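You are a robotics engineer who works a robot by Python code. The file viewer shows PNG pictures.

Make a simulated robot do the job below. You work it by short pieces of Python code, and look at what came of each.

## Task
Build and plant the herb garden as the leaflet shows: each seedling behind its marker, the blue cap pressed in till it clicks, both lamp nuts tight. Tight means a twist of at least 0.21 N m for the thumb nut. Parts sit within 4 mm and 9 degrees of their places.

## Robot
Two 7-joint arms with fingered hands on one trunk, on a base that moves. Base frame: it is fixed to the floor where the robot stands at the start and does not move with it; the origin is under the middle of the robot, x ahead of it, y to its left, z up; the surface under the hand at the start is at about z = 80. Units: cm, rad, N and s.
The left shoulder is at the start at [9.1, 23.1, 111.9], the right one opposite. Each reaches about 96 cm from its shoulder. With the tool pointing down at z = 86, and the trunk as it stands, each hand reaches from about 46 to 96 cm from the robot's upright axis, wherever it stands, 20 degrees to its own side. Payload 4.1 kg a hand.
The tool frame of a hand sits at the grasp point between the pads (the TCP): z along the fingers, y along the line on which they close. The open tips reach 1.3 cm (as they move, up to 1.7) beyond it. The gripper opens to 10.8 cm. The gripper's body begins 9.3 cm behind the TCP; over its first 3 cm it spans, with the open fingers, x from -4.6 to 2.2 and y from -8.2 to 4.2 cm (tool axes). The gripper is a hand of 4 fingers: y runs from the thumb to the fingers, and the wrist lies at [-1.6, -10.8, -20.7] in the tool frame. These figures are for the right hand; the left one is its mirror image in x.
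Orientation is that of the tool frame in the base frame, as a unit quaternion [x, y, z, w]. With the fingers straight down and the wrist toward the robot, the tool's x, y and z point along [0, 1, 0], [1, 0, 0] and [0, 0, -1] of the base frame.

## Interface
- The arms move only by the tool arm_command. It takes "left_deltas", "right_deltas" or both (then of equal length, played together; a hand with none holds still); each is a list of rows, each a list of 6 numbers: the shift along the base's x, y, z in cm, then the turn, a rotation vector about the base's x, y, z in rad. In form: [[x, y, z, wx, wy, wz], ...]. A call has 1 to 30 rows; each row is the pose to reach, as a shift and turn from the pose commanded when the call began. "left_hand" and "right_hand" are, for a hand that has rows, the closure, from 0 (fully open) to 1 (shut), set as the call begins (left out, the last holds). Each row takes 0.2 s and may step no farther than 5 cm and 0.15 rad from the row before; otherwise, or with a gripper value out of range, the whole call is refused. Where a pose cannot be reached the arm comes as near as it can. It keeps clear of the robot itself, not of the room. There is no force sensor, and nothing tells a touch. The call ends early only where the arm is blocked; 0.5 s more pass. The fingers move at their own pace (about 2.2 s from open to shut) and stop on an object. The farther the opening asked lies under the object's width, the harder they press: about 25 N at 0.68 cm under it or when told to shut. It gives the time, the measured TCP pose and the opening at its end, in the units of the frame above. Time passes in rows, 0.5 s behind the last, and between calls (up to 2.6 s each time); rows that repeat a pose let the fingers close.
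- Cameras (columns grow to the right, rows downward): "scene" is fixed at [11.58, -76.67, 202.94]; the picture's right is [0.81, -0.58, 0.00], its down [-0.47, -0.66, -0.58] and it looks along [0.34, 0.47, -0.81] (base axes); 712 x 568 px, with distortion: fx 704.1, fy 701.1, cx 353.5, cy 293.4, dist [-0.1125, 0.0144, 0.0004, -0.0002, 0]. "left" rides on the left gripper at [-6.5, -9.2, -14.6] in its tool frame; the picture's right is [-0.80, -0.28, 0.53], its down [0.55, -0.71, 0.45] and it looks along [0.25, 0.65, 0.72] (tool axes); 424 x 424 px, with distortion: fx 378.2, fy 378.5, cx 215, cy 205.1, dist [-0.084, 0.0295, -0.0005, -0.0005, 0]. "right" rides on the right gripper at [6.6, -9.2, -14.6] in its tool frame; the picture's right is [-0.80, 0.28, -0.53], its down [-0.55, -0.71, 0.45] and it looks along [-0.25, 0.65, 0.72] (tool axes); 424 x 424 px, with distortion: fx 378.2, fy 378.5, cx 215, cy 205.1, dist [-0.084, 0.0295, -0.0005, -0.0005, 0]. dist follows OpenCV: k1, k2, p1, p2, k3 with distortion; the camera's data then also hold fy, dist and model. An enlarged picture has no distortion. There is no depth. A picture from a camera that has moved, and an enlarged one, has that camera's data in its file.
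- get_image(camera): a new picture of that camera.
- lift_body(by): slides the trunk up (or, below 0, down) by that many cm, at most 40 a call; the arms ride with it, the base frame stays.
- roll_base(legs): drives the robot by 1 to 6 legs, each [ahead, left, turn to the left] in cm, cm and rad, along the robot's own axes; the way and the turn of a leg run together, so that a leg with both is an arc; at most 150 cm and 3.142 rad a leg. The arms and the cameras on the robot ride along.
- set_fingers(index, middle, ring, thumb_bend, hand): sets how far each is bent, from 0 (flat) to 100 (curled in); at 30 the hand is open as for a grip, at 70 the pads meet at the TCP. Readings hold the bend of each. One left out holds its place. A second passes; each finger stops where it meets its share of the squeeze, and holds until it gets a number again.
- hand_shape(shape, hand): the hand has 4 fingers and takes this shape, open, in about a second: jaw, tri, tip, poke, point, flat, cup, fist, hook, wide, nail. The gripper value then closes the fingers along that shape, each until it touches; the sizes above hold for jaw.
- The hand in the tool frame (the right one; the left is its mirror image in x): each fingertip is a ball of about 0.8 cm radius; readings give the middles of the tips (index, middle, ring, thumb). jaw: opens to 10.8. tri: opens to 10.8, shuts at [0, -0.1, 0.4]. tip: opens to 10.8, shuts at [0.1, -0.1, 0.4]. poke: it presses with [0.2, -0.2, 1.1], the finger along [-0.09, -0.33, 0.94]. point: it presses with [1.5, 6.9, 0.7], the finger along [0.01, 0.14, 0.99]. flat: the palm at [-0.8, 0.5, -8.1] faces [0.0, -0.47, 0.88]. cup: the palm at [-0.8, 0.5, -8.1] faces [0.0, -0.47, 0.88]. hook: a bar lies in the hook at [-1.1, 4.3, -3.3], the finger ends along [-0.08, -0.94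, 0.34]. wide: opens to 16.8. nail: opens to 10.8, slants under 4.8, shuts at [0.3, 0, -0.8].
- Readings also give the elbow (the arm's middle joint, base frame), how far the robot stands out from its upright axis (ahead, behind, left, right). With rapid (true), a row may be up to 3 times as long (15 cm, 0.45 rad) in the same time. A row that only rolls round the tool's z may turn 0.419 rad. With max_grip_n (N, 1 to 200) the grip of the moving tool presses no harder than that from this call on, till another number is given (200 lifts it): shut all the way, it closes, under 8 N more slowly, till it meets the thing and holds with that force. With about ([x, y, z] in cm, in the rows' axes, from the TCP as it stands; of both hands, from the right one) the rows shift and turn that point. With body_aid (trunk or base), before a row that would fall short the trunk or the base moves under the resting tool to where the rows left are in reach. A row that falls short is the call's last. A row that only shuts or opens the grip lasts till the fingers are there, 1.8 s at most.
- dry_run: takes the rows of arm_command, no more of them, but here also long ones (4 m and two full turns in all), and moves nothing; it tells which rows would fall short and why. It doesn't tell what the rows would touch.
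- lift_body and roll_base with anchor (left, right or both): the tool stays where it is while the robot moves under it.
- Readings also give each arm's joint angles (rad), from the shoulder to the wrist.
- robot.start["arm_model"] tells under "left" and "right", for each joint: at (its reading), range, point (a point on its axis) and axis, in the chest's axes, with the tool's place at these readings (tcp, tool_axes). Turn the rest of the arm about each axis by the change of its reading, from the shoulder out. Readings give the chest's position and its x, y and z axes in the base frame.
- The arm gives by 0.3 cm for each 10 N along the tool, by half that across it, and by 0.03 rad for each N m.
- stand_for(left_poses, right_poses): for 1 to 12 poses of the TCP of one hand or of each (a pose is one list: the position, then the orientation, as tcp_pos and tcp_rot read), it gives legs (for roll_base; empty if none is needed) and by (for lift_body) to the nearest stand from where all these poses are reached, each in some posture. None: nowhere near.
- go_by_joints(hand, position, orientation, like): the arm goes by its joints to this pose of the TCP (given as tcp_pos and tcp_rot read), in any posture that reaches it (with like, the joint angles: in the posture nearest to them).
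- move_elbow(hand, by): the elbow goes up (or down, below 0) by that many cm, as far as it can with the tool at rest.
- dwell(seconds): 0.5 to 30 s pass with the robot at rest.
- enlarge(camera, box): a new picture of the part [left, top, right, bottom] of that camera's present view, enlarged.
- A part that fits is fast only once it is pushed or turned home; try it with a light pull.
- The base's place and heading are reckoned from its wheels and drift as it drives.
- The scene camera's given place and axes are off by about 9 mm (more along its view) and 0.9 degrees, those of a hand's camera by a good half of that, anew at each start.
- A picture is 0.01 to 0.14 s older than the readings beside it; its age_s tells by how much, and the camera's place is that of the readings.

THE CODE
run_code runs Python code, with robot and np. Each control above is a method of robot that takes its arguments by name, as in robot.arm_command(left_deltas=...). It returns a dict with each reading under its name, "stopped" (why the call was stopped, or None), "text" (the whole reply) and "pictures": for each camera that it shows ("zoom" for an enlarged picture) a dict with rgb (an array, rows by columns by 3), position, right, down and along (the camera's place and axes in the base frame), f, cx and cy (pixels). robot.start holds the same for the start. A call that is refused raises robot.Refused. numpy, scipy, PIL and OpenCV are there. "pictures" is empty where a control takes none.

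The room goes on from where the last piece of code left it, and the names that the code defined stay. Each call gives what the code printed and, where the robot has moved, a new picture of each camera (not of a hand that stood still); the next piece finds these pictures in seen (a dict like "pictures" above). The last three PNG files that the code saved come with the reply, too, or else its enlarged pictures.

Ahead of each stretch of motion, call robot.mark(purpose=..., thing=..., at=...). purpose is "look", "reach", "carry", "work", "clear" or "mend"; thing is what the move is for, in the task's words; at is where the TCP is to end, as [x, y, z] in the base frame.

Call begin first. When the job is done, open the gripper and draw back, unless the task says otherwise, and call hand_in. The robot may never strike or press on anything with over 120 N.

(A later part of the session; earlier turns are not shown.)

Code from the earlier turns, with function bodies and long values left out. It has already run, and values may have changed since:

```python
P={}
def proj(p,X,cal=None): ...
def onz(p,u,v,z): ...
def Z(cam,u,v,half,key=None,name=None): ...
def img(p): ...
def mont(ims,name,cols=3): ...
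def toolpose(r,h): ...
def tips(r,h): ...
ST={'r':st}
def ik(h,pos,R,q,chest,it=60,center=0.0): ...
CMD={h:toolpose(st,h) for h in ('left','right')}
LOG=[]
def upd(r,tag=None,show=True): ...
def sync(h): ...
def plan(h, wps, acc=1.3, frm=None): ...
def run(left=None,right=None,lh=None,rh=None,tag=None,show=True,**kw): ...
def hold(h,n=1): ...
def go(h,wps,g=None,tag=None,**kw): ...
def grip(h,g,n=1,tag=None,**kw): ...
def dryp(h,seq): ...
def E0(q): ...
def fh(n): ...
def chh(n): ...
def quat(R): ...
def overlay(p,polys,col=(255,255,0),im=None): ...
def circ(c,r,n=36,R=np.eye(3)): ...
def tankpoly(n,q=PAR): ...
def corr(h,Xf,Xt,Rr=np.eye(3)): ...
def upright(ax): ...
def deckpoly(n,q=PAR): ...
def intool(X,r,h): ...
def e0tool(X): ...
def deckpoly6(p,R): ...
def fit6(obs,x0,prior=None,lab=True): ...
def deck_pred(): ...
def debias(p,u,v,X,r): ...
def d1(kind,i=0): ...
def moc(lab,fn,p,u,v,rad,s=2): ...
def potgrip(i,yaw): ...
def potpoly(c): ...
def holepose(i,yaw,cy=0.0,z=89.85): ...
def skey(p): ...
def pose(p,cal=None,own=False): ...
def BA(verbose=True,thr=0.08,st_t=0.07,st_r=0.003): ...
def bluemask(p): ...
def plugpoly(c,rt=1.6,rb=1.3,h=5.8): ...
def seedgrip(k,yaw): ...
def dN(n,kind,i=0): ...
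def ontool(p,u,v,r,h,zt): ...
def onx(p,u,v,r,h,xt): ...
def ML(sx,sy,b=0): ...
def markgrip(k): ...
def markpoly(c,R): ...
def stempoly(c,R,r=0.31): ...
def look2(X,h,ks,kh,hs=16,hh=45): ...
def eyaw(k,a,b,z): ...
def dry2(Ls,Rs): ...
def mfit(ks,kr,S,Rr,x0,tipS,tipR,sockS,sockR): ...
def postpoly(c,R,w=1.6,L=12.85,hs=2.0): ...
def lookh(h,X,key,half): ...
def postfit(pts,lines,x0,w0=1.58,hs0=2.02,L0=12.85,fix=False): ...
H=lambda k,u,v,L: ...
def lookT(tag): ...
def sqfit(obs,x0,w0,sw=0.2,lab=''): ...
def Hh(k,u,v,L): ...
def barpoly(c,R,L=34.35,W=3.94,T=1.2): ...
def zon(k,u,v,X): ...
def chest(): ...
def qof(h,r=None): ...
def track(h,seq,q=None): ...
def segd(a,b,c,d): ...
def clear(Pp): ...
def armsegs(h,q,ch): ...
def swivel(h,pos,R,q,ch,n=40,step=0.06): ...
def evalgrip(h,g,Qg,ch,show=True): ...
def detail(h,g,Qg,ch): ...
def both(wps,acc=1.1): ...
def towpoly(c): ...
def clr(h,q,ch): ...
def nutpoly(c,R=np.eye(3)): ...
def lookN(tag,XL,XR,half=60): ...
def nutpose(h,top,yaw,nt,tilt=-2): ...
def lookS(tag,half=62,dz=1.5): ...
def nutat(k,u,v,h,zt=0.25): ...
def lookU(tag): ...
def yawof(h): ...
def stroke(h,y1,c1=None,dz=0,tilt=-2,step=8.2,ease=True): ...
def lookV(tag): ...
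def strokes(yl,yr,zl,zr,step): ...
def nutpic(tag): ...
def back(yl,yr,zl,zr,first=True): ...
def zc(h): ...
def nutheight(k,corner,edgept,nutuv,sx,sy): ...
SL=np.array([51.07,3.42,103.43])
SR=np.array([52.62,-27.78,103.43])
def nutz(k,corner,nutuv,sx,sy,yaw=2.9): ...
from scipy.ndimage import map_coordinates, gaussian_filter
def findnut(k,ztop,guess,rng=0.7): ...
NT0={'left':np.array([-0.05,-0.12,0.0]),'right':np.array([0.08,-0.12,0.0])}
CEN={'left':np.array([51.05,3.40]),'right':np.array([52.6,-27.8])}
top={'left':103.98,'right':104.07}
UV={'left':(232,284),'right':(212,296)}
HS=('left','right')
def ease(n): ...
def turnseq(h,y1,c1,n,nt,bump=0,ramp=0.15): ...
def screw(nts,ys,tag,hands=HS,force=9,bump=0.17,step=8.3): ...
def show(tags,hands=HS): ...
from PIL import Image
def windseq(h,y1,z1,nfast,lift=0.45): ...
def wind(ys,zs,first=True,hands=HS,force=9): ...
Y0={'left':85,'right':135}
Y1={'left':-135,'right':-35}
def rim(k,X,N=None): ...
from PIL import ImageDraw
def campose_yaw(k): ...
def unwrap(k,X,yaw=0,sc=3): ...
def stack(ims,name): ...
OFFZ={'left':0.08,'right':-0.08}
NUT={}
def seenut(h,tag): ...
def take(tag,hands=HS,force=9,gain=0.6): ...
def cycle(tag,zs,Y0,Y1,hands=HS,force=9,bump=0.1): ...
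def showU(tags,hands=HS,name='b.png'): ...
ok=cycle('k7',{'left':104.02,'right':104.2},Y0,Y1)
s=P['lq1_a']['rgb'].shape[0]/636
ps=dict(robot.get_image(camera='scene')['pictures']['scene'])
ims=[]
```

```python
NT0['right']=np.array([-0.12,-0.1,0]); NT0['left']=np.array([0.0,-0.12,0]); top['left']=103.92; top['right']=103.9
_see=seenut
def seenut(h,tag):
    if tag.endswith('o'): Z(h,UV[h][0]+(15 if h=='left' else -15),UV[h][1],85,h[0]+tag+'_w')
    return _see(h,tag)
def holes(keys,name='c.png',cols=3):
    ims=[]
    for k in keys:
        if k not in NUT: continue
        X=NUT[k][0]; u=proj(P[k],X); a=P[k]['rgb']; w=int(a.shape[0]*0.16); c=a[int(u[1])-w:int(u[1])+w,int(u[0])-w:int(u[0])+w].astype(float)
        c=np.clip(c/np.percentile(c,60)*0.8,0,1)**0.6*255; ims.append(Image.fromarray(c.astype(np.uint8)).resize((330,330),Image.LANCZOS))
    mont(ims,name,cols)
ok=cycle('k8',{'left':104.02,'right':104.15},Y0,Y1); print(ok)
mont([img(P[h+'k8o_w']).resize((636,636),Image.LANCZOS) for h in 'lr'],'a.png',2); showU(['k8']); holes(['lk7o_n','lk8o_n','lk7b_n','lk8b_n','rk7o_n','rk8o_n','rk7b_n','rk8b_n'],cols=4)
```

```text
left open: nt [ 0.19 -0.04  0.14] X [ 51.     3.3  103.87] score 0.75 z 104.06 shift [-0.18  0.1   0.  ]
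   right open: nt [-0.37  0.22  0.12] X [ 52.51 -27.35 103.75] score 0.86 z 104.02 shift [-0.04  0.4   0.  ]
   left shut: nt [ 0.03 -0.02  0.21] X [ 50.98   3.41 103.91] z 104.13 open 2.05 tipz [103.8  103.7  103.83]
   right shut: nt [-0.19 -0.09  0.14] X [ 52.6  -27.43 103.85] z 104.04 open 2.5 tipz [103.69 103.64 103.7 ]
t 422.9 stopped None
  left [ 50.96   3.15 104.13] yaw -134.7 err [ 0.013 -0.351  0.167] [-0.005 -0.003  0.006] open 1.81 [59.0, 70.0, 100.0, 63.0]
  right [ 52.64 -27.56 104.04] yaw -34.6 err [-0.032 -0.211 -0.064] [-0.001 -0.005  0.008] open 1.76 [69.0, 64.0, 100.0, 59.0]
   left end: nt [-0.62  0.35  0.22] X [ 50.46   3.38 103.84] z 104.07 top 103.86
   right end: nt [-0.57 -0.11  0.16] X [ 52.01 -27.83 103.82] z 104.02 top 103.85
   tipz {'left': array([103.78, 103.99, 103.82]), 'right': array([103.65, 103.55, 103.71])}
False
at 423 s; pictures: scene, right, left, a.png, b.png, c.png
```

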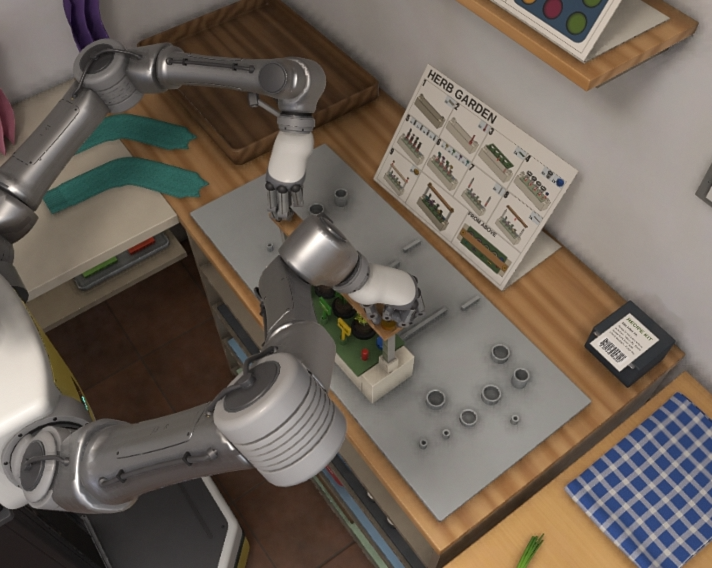

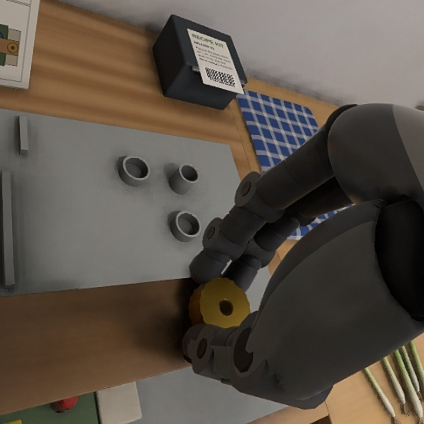

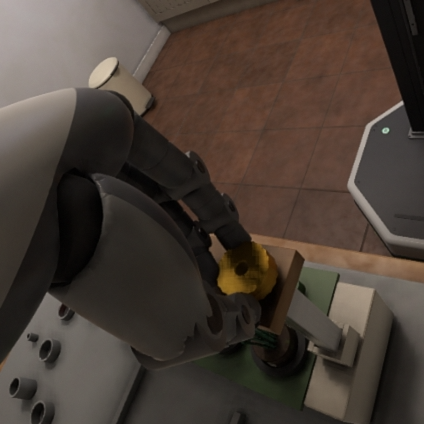

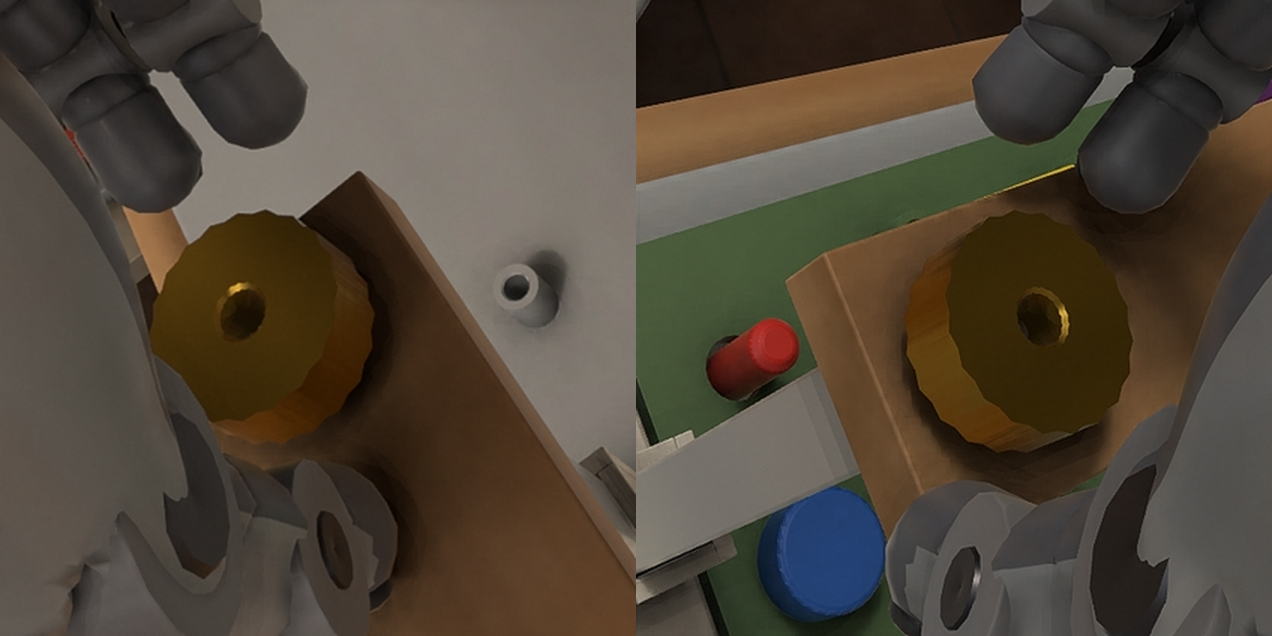

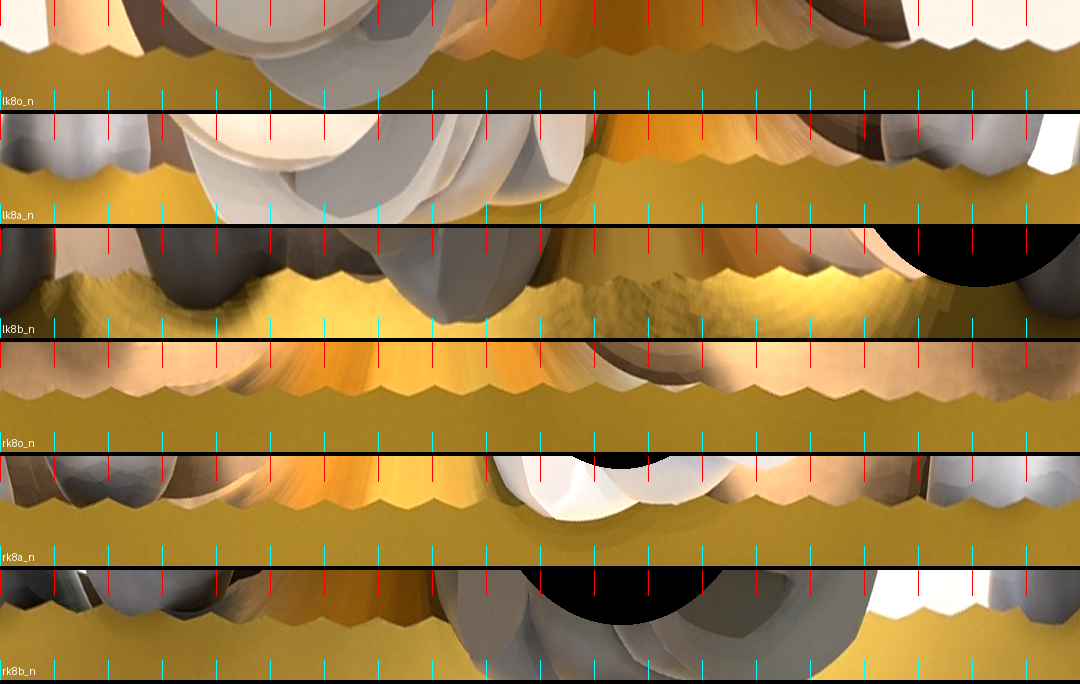

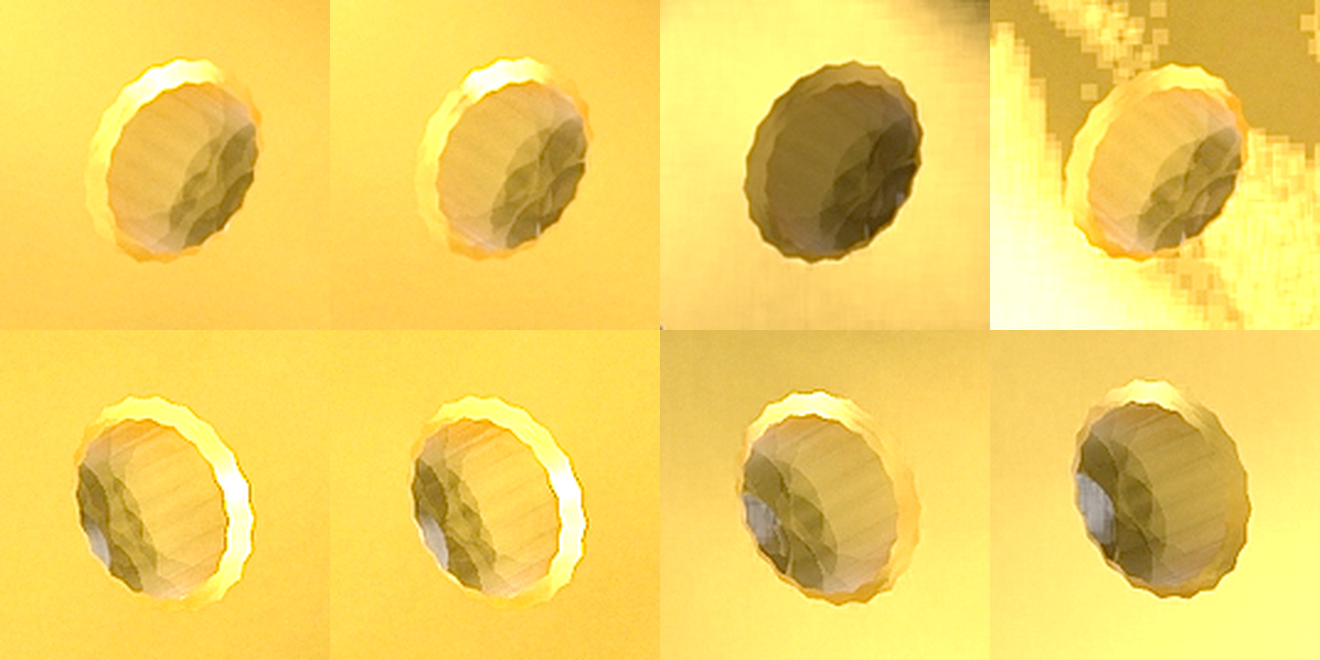

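```python
s=P['lk8o_w']['rgb'].shape[0]/636
nutz('lk8o_w',(359*s,171*s),(242*s,311*s),1,1)
nutz('rk8o_w',(190*s,254*s),(408*s,316*s),-1,-1)
for k in ['lk7o_n','lk8o_n','lk7b_n','lk8b_n','rk7o_n','rk8o_n','rk7b_n','rk8b_n']:
    Rc,C=pose(P[k]); d=NUT[k][0]-C; print(k,'view angle %.1f dist %.2f'%(np.degrees(np.arctan2(np.hypot(*d[:2]),-d[2])),np.linalg.norm(d)))
for r in LOG[-4:]:
    print('t',r['time'])
    for h in HS:
        R,t=toolpose(r,h); f=np.array(r[h+'_fingertips'])
        print('   ',h[0],t,'yaw %.0f'%np.degrees(np.arctan2(R[1,1],R[0,1])),'open',r[h+'_opening'],f[[0,1,3]].tolist(),'tipz',tips(r,h)[[0,1,3],2].round(2))
ims=[]
for h,X in (('l',SL),('r',SR)):
    u=proj(ps,X+[0,0,-3]); a=Z('scene',u[0],u[1],40,'sq2'+h); ims.append(img(a))
mont(ims,'b.png',2)
mont([img(Z('left',260,300,110,'lq2_w')).resize((636,636),Image.LANCZOS),img(Z('right',180,300,110,'rq2_w')).resize((636,636),Image.LANCZOS)],'a.png',2)
```

```text
lk8o_w hole [ 51.14   3.24 102.63] top above bar 1.36 miss [-0.03 -0.02]
rk8o_w hole [ 52.7  -27.64 102.63] top above bar 1.55 miss [-0.16 -0.02]
lk7o_n view angle 38.0 dist 18.27
lk8o_n view angle 37.9 dist 18.25
lk7b_n view angle 37.9 dist 18.29
lk8b_n view angle 37.5 dist 18.25
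rk7o_n view angle 37.7 dist 17.78
rk8o_n view angle 38.3 dist 18.00
rk7b_n view angle 37.1 dist 17.67
rk8b_n view angle 37.9 dist 17.95
t 410.1
    l [ 50.7    3.48 104.03] yaw -135 open 1.8 [[-0.92, 1.35, 0.5], [1.05, 1.64, 0.38], [0.16, -2.1, 0.25]] tipz [103.57 103.71 103.71]
    r [ 52.01 -27.94 104.12] yaw -35 open 1.59 [[1.01, 1.67, 0.47], [-0.88, 1.21, 0.47], [-0.15, -1.91, 0.28]] tipz [103.68 103.67 103.8 ]
t 415.3
    l [ 51.08   3.45 104.02] yaw 85 open 4.51 [[-0.84, 3.03, 0.41], [0.93, 3.01, 0.39], [0.27, -3.16, 0.34]] tipz [103.73 103.74 103.56]
    r [ 52.24 -27.68 104.07] yaw 135 open 4.64 [[0.95, 2.95, 0.43], [-0.87, 3.09, 0.46], [-0.25, -3.13, 0.22]] tipz [103.7  103.68 103.79]
t 416.5
    l [ 51.04   3.43 104.2 ] yaw 85 open 2.05 [[-0.92, 1.72, 0.46], [0.94, 1.65, 0.56], [0.18, -2.32, 0.29]] tipz [103.8  103.7  103.83]
    r [ 52.11 -27.3  104.04] yaw 135 open 2.5 [[1.01, 1.78, 0.38], [-0.94, 1.66, 0.44], [-0.05, -2.4, 0.29]] tipz [103.69 103.64 103.7 ]
t 422.9
    l [ 50.96   3.15 104.13] yaw -135 open 1.81 [[-0.94, 2.04, 0.42], [0.96, 0.91, 0.18], [0.0, -1.58, 0.25]] tipz [103.78 103.99 103.82]
    r [ 52.64 -27.56 104.04] yaw -35 open 1.76 [[0.86, 1.05, 0.41], [-0.95, 1.47, 0.51], [-0.08, -2.34, 0.29]] tipz [103.65 103.55 103.71]
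at 423 s; pictures: b.png, a.png
```

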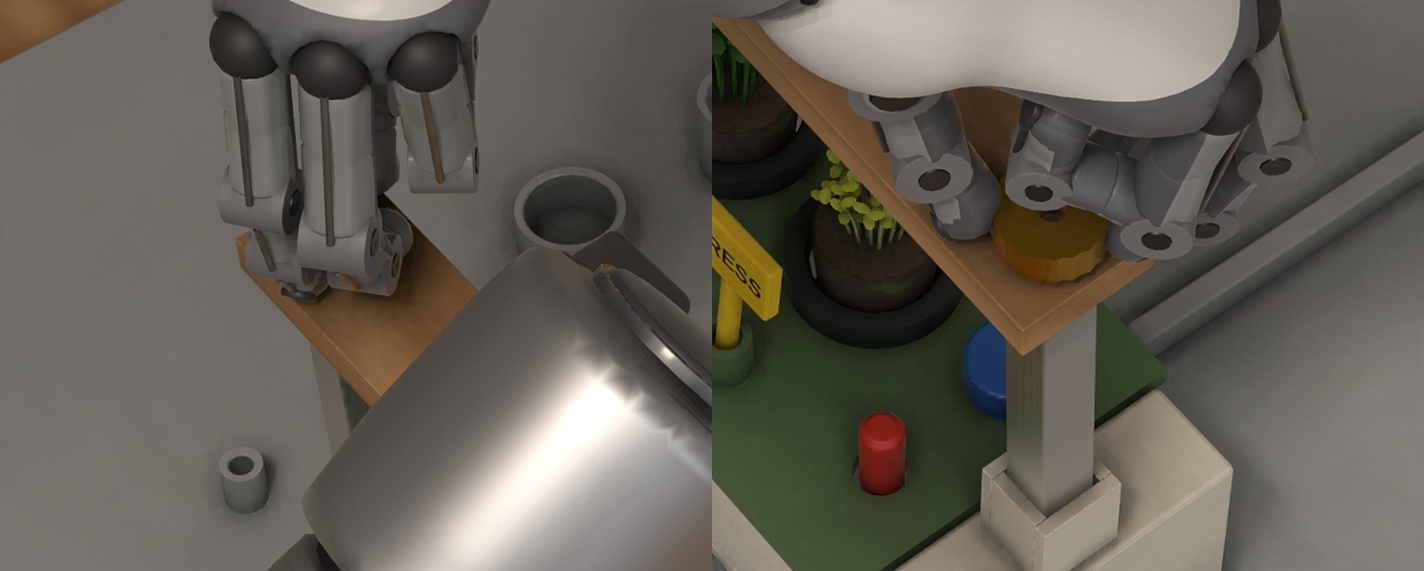

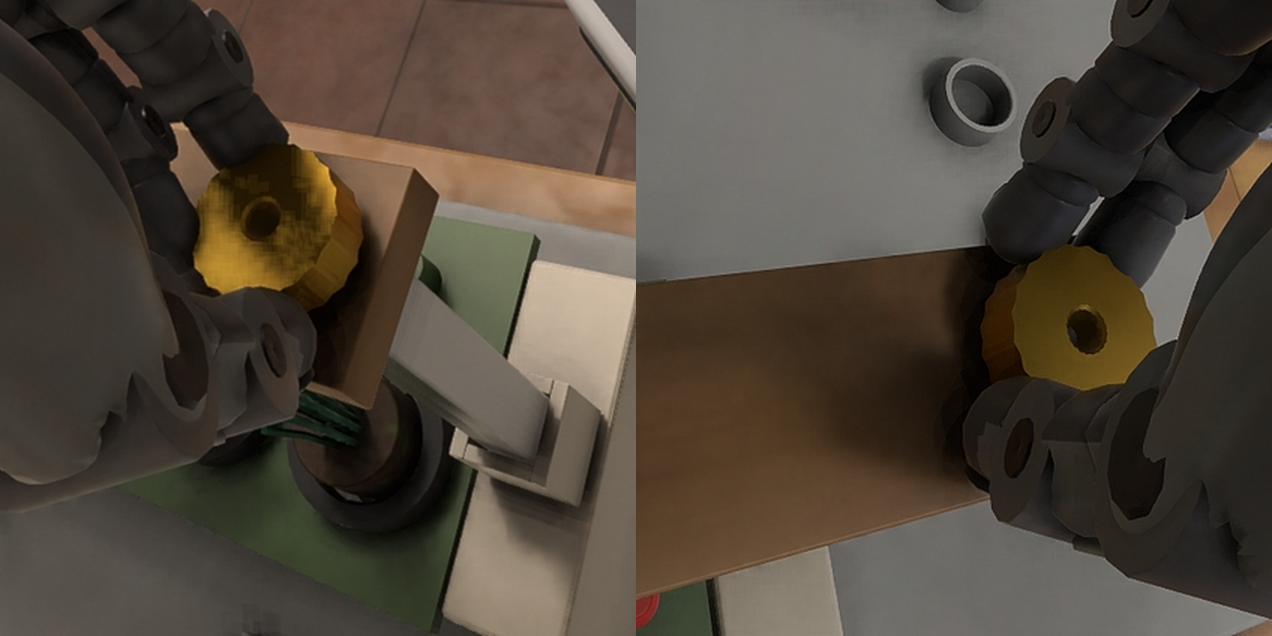

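```python
BIAS={'left':np.array([0,-0.17,0]),'right':np.array([0.13,-0.17,0])}
NT0={'left':np.array([0.05,0.08,0]),'right':np.array([-0.05,0.08,0])}
CEN={'left':np.array([50.92,3.42]),'right':np.array([52.38,-27.58])}
GV=[0.835]
def seenut(h,tag):
    if tag.endswith('o'): Z(h,UV[h][0]+(15 if h=='left' else -15),UV[h][1],85,h[0]+tag+'_w')
    nt,X,s,zt=_see(h,tag); return nt+BIAS[h],X+CMD[h][0]@BIAS[h],s,zt
def take(tag,hands=HS,force=9,gain=0.7):
    seq={}
    for h in hands:
        nt,X,s,zt=seenut(h,tag+'o'); R,p=CMD[h]
        d=R@np.r_[(nt-NT0[h])[:2],0]; d[2]=0; print('  ',h,'open: nt',nt.round(2),'X',X.round(2),'score %.2f z %.2f'%(s,zt),'shift',d.round(2))
        if s<0.45 or np.abs(d).max()>0.75: return None
        d[np.abs(d)<0.08]=0; seq[h]=[(p+d*gain,R)]*4
    r=run(**seq,**{h[0]+'h':GV[0] for h in hands},max_grip_n=force,show=False); out={}
    for h in hands:
        nt,X,s,zt=seenut(h,tag+'a'); out[h]=np.r_[(nt[:2]+NT0[h][:2])/2,0]; print('  ',h,'shut: nt',nt.round(2),'X',X.round(2),'z %.2f'%zt,'open',r[h+'_opening'],'tipy',np.array(r[h+'_fingertips'])[[0,1,3],1],'tipz',tips(r,h)[[0,1,3],2].round(2))
        if s<0.45 or np.abs(nt[:2]-NT0[h][:2]).max()>0.45 or not 1.4<r[h+'_opening']<2.8: return None
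    return out
def tipinfo():
    r=ST['r']
    for h in HS: print('   ',h,'tipy',np.array(r[h+'_fingertips'])[[0,1,3],1],'tipz',tips(r,h)[[0,1,3],2].round(2))
zs={'left':103.98,'right':104.15}
robot.mark(purpose='reach',thing='thumb nuts',at=[50.92,3.42,103.98])
r=wind(Y0,zs,True); print(r['stopped'])
nts=take('k9'); print(nts)
if nts is not None:
    robot.mark(purpose='work',thing='thumb nuts',at=[50.92,3.42,103.95])
    print(screw(nts,Y1,'k9',HS,9,0.08)); tipinfo()
show(['k9']); showU(['k9']); holes(['lk8o_n','lk9o_n','lk8b_n','lk9b_n','rk8o_n','rk9o_n','rk8b_n','rk9b_n'],cols=4)
```

```text
None
   left open: nt [0.09 0.04 0.18] X [ 50.88   3.19 103.91] score 0.77 z 104.03 shift [-0.04 -0.03  0.  ]
   right open: nt [-0.17  0.17  0.22] X [ 52.41 -27.66 103.82] score 0.87 z 104.07 shift [0.02 0.15 0.  ]
   left shut: nt [0.12 0.06 0.16] X [ 50.87   3.23 103.89] z 104.01 open 2.29 tipy [ 1.73  1.88 -1.93] tipz [103.55 103.5  103.57]
   right shut: nt [0.03 0.15 0.18] X [ 52.39 -27.64 103.74] z 104.03 open 2.48 tipy [ 1.72  1.59 -2.06] tipz [103.81 103.76 103.69]
{'left': array([0.086, 0.072, 0.   ]), 'right': array([-0.009,  0.113,  0.   ])}
t 435.6 stopped None
  left [ 51.07   3.31 103.94] yaw -134.8 err [ 0.178 -0.22   0.024] [-0.003  0.002  0.003] open 2.29 [60.0, 65.0, 100.0, 62.0]
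  right [ 52.26 -27.5  104.11] yaw -35.0 err [-0.007 -0.044  0.008] [-0.005 -0.005  0.   ] open 2.0 [65.0, 63.0, 100.0, 62.0]
   left end: nt [-0.48  0.32  0.24] X [ 50.68   3.57 103.92] z 104.02 top 103.80
   right end: nt [-0.36  0.15  0.23] X [ 52.02 -27.89 103.76] z 104.04 top 103.81
True
    left tipy [ 2.09  1.53 -1.63] tipz [103.62 103.57 103.68]
    right tipy [ 1.52  1.86 -2.03] tipz [103.79 103.76 103.76]
at 436 s; pictures: scene, right, left, a.png, b.png, c.png
```

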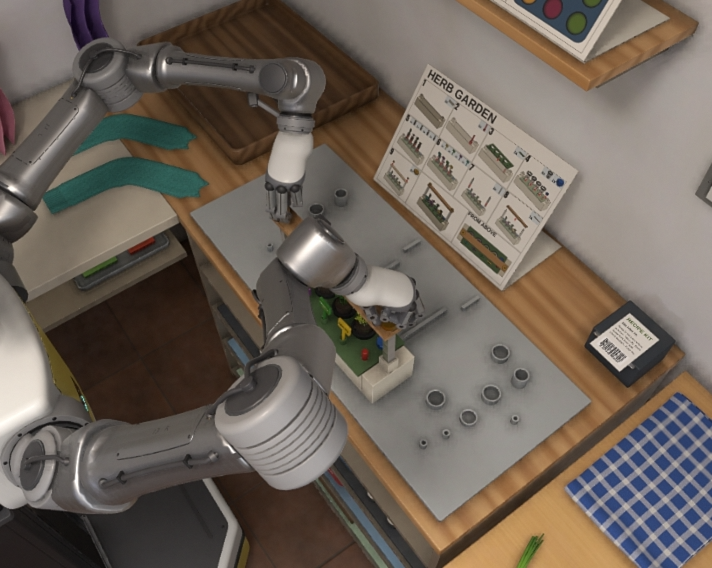

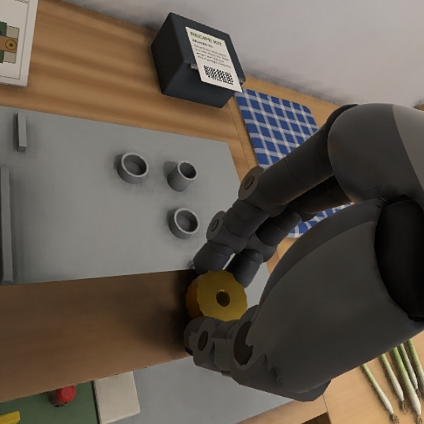

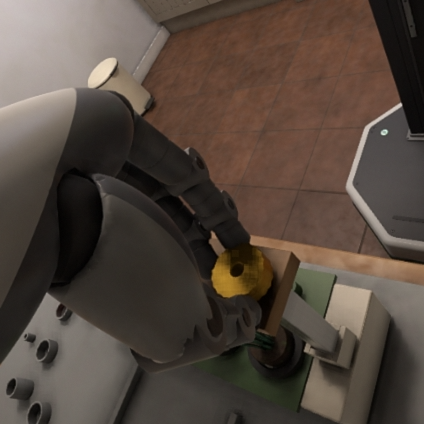

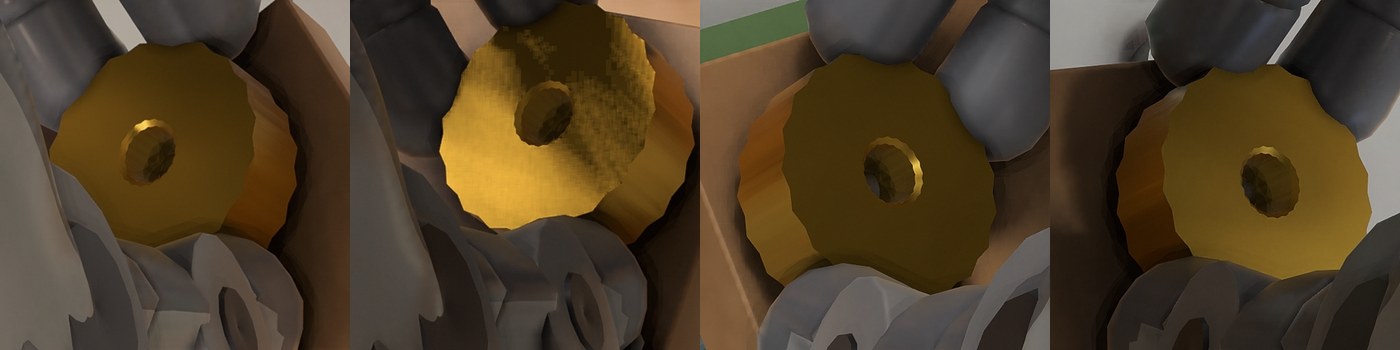

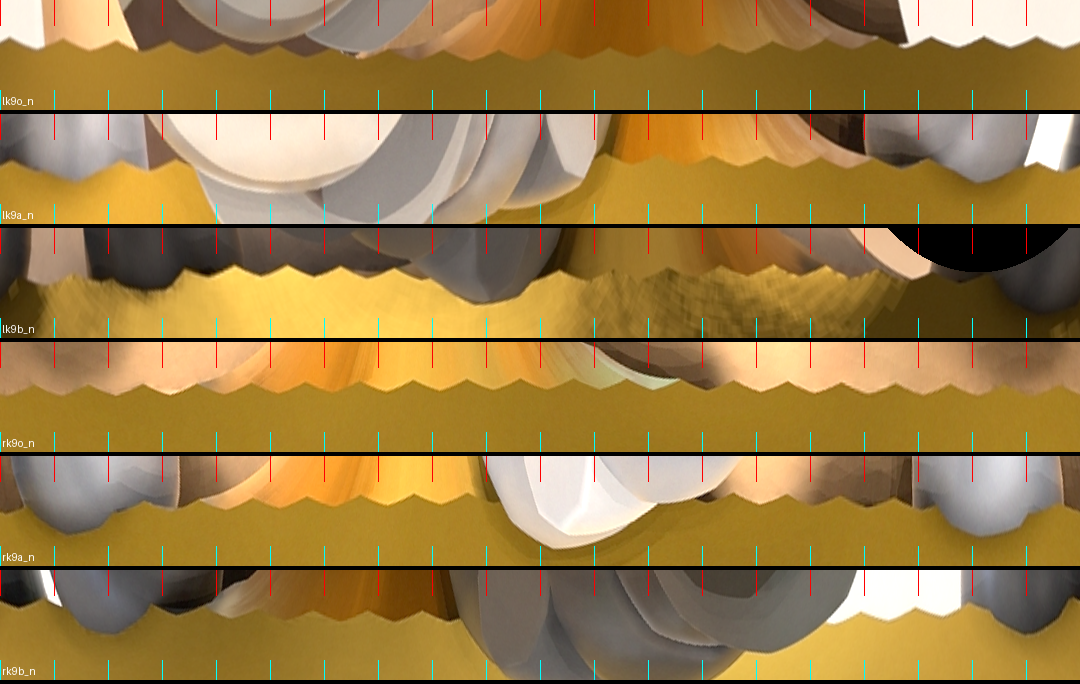

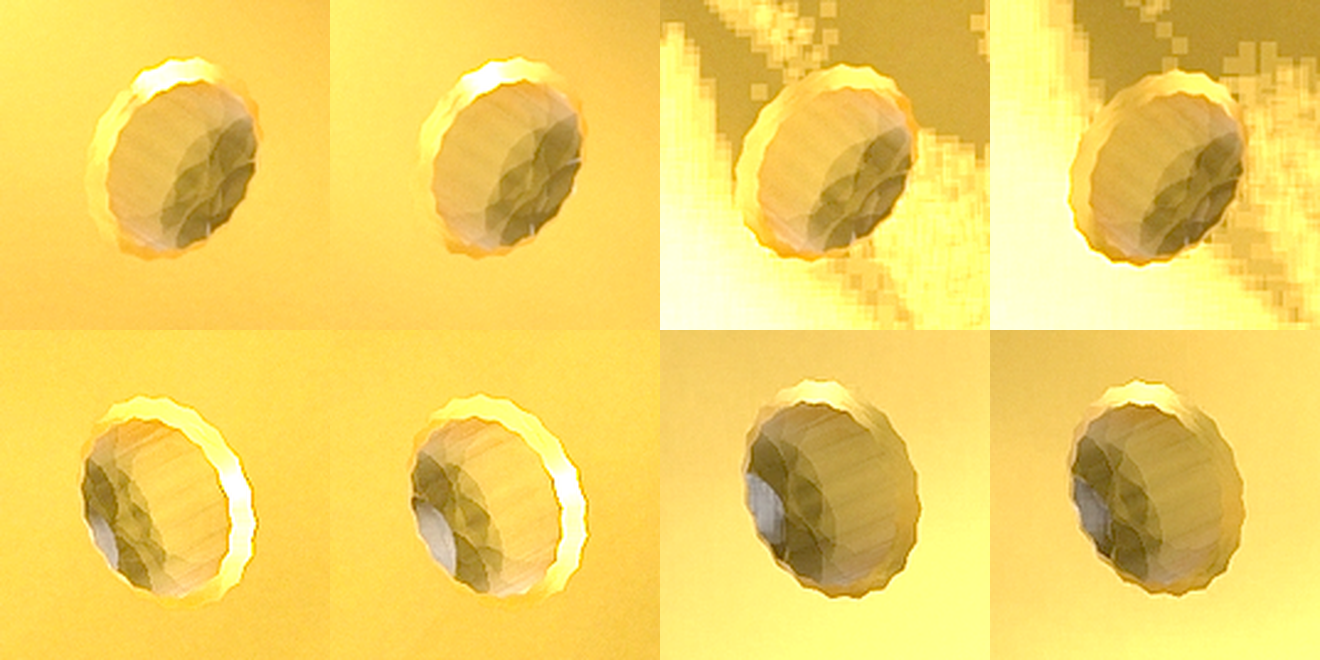

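```python
mont([img(P[k]).resize((500,400) if k[0]=='s' else (400,400),Image.LANCZOS) for k in ['s86sl','s86sr','s93l','s93r','s100l','s100r']],'a.png',2)
mont([img(P[k]).resize((400,400),Image.LANCZOS) for k in ['l93_a','l97_n','l100_a','r93_a','r97_n','r100_a']],'b.png',3)
mont([img(P[k]).resize((350,350),Image.LANCZOS) for k in ['lk3a_n','lk4a_n','lk5a_n','lk6a_n','rk3a_n','rk4a_n','rk5a_n','rk6a_n']],'c.png',4)
```

```text
at 436 s; pictures: a.png, b.png, c.png
```

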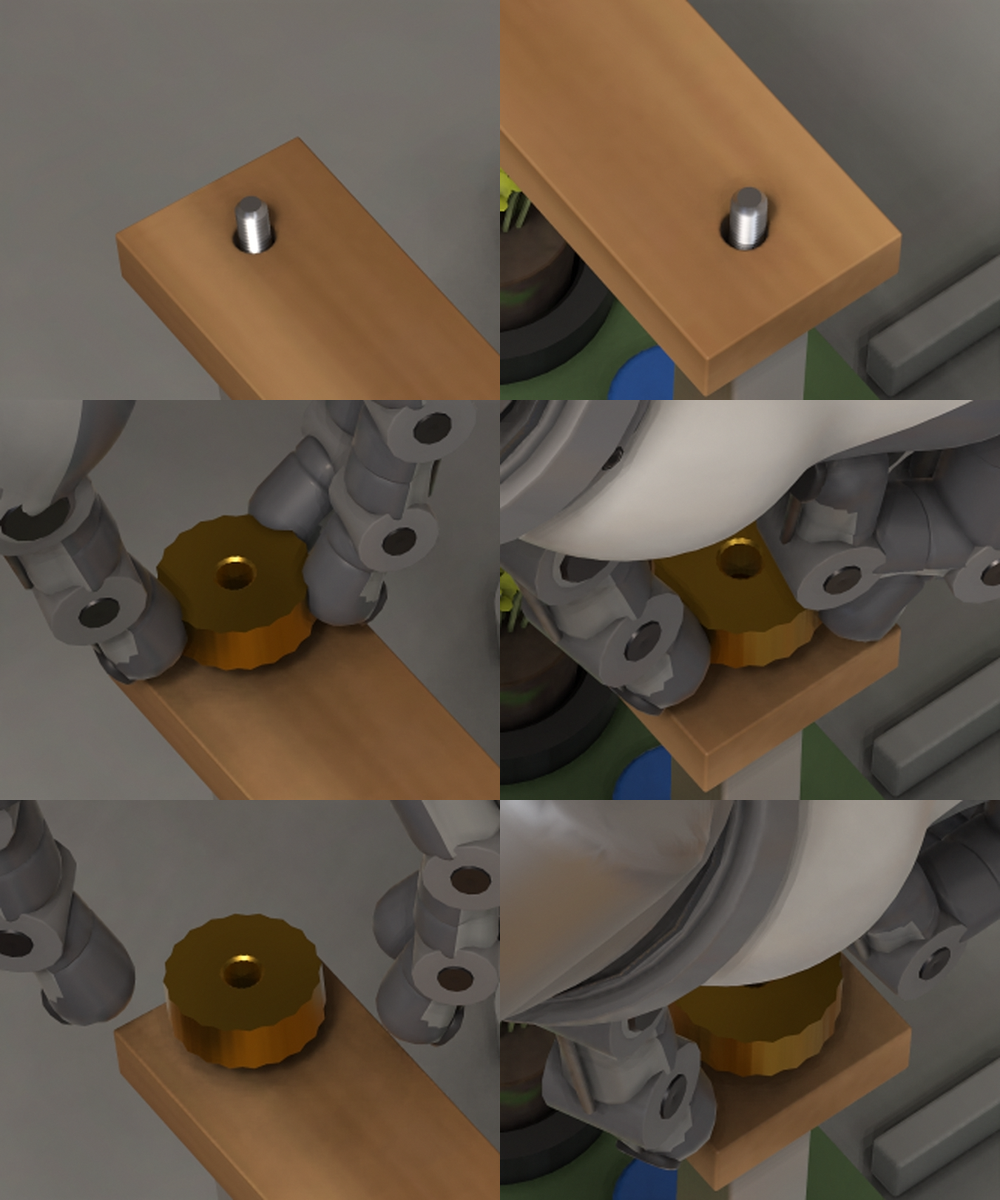

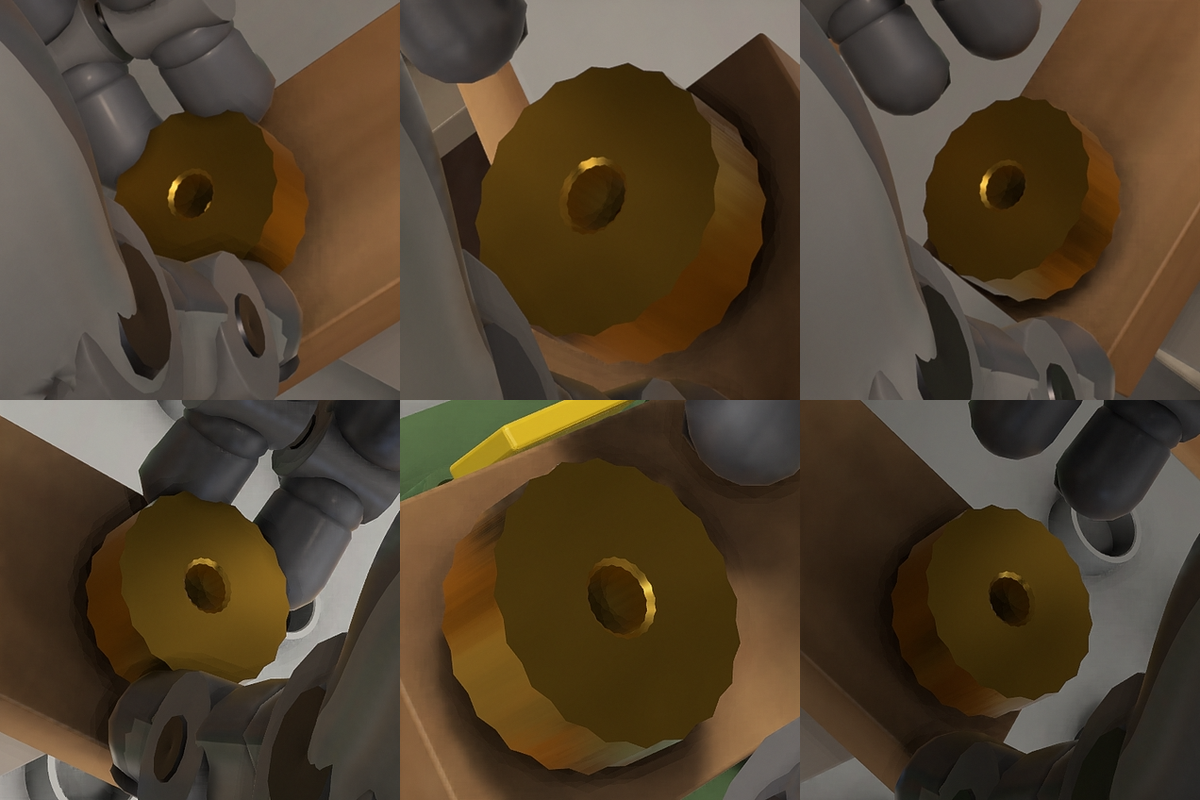

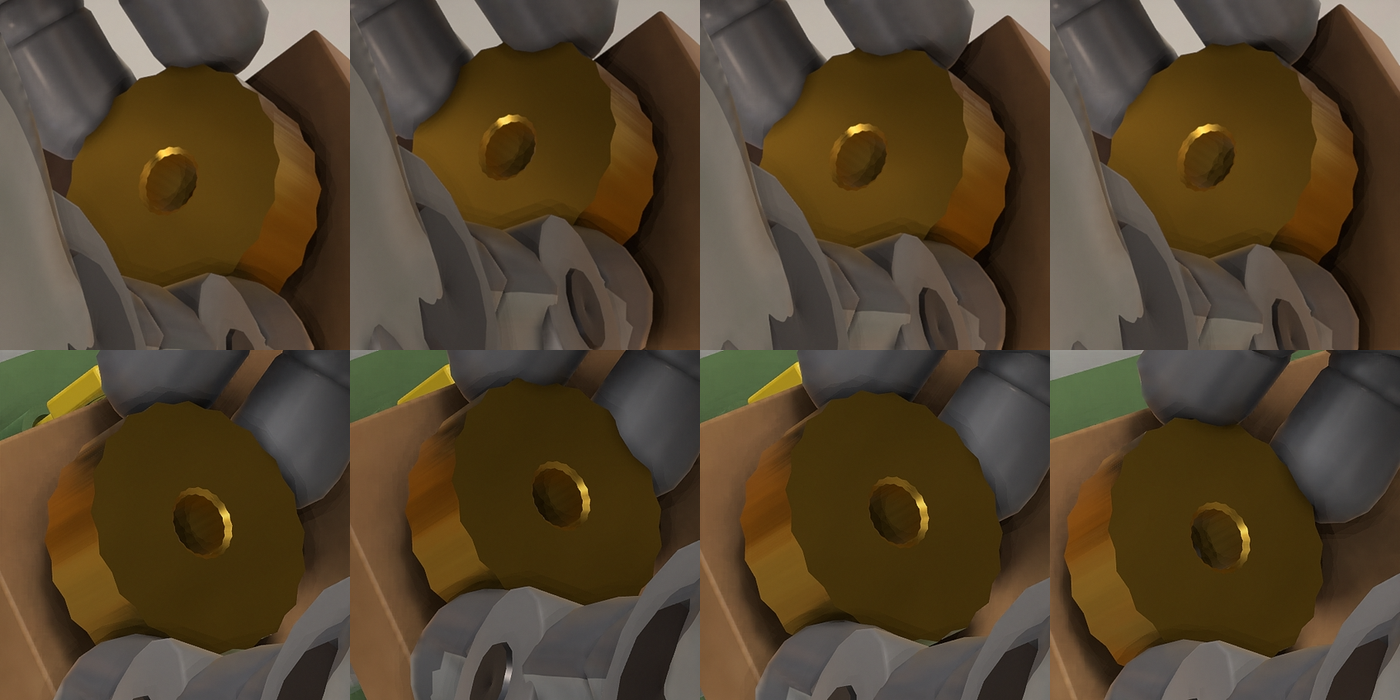

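```python
def holeov(k,X=None,depths=(0.22,0.4,0.5,0.6,0.7),rad=0.22,S=600):
    X=NUT[k][0] if X is None else X
    u=proj(P[k],X); a=P[k]['rgb']; w=int(a.shape[0]*0.14); x0,y0=int(u[0])-w,int(u[1])-w
    c=a[y0:y0+2*w,x0:x0+2*w].astype(float); c=np.clip(c/np.percentile(c,60)*0.6,0,1)**0.6*255
    im=Image.fromarray(c.astype(np.uint8)).resize((S,S),Image.LANCZOS); d=ImageDraw.Draw(im); f=S/(2*w)
    def dr(c,r,col): d.line([tuple((q-[x0,y0]+0.5)*f) for q in proj(P[k],circ(c,r,48))],fill=col)
    dr(X,0.41,(255,0,0)); dr(X-[0,0,0.08],0.33,(255,0,0))
    for dz in depths: dr(X-[0,0,dz],rad,(0,255,255))
    return im
mont([holeov(k) for k in ['lk9o_n','rk9o_n','lk9b_n','rk9b_n']],'a.png',2)
print(P['s86sl']['rgb'].shape,P['sq0l']['rgb'].shape)
mont([img(P['s86sl']),img(P['s86sr']),img(P['sq0l']),img(P['sq0r'])],'b.png',2)
```

```text
(571, 712, 3) (571, 712, 3)
at 436 s; pictures: a.png, b.png
```

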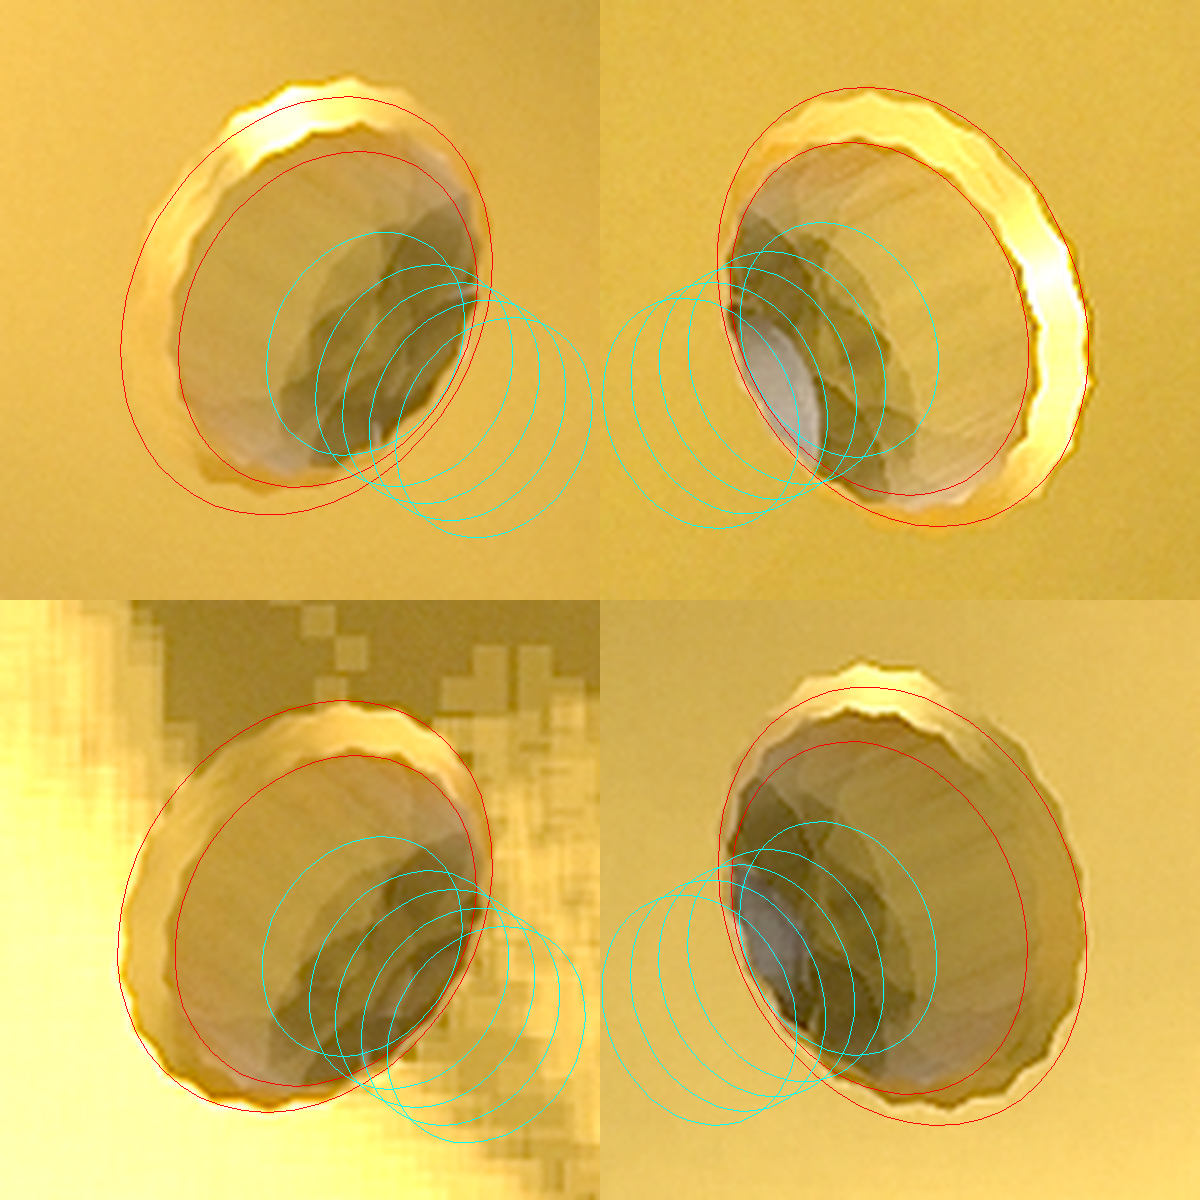

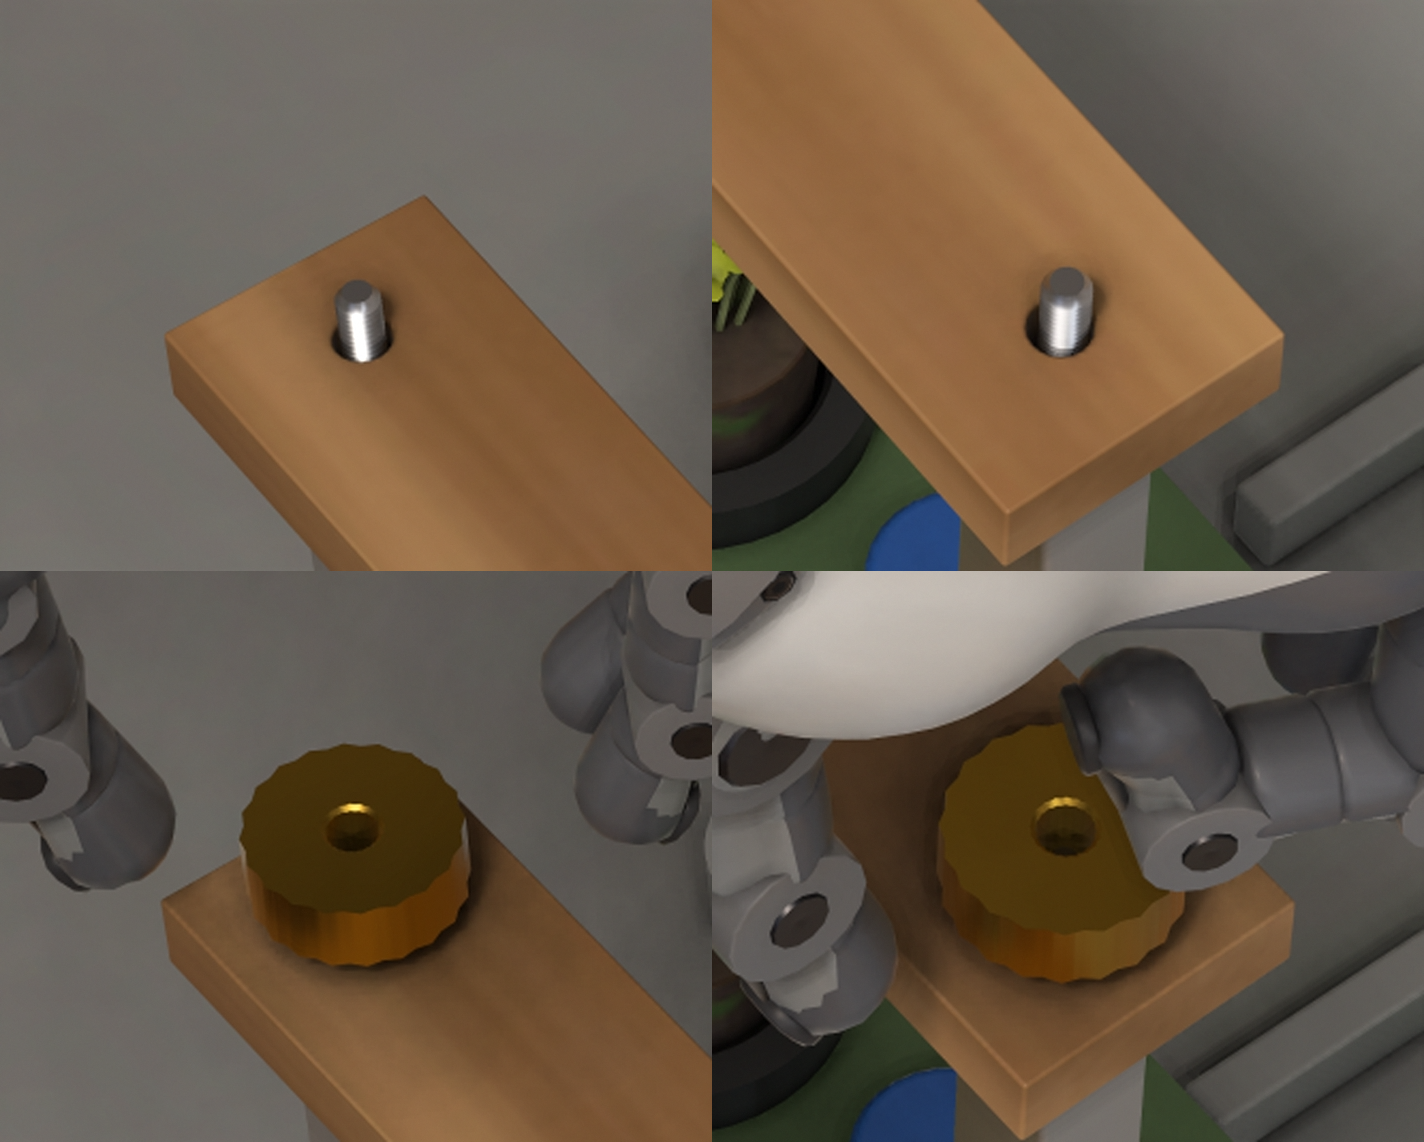

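```python
def holefit(k,X0):
    p=P[k]; g=np.log(p['rgb'].astype(float)+8); g=gaussian_filter(g,(1.0,1.0,0))
    th=np.linspace(0,2*np.pi,60,endpoint=False); U=np.c_[np.cos(th),np.sin(th),0*th]
    def sc(c):
        s=0
        for cc,rad,dr in ((c,0.405,0.02),(c-[0,0,0.08],0.33,0.02)):
            a=proj(p,cc+U*(rad-dr)); b=proj(p,cc+U*(rad+dr))
            d=np.sqrt(sum((map_coordinates(g[...,j],a.T[::-1],order=1,mode='nearest')-map_coordinates(g[...,j],b.T[::-1],order=1,mode='nearest'))**2 for j in range(3)))
            s+=np.mean(np.minimum(d,0.35))
        return s
    best=np.array(X0,float)
    for st,n in ((0.02,5),(0.005,3)):
        cand=[best+[i*st,j*st,0] for i in range(-n,n+1) for j in range(-n,n+1)]; best=cand[int(np.argmax([sc(c) for c in cand]))]
    return best
def guessX(k):
    if k in NUT: return NUT[k][0]
    p=P[k]; h=p['cam']; H=p['rgb'].shape[0]; X=onz(p,H/2,H/2,103.95); return findnut(k,103.95,X)[0]
def holerect(k,S=280):
    X=holefit(k,guessX(k)); p=P[k]; Rc,C=pose(p); d=X-C; a=np.r_[d[:2]/np.linalg.norm(d[:2]),0]; b=np.cross([0,0,1],a); tn=np.hypot(*d[:2])/-d[2]
    u=np.linspace(-0.45,0.45,S); pts=X+(-u[:,None,None])*a+(-u[None,:,None])*b; uv=proj(p,pts.reshape(-1,3)).T[::-1]
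    I=np.stack([map_coordinates(p['rgb'][...,j].astype(float),uv,order=3,mode='nearest').reshape(S,S) for j in range(3)],-1)
    ref=np.median(I[S//3:S//2,S//3:2*S//3].reshape(-1,3),0); I=np.clip(I/ref.max()*0.75,0,1)**0.8*255
    im=Image.fromarray(I.astype(np.uint8)); dd=ImageDraw.Draw(im)
    for dz in np.arange(0,0.81,0.1):
        y=(0.45-(0.21-dz*tn))/0.9*S; dd.line([(S/2+55,y),(S/2+75,y)],fill=(0,0,255)); dd.text((S/2+78,y-5),'%.1f'%dz,fill=(0,0,255))
    dd.text((2,2),k,fill=(0,0,0)); return im
mont([holerect(h+k+'_n') for h in 'lr' for k in ['k3a','k4a','k5a','k6o','k7o','k8o','k9o','k9b']],'a.png',4)
```

```text
at 436 s; pictures: a.png
```

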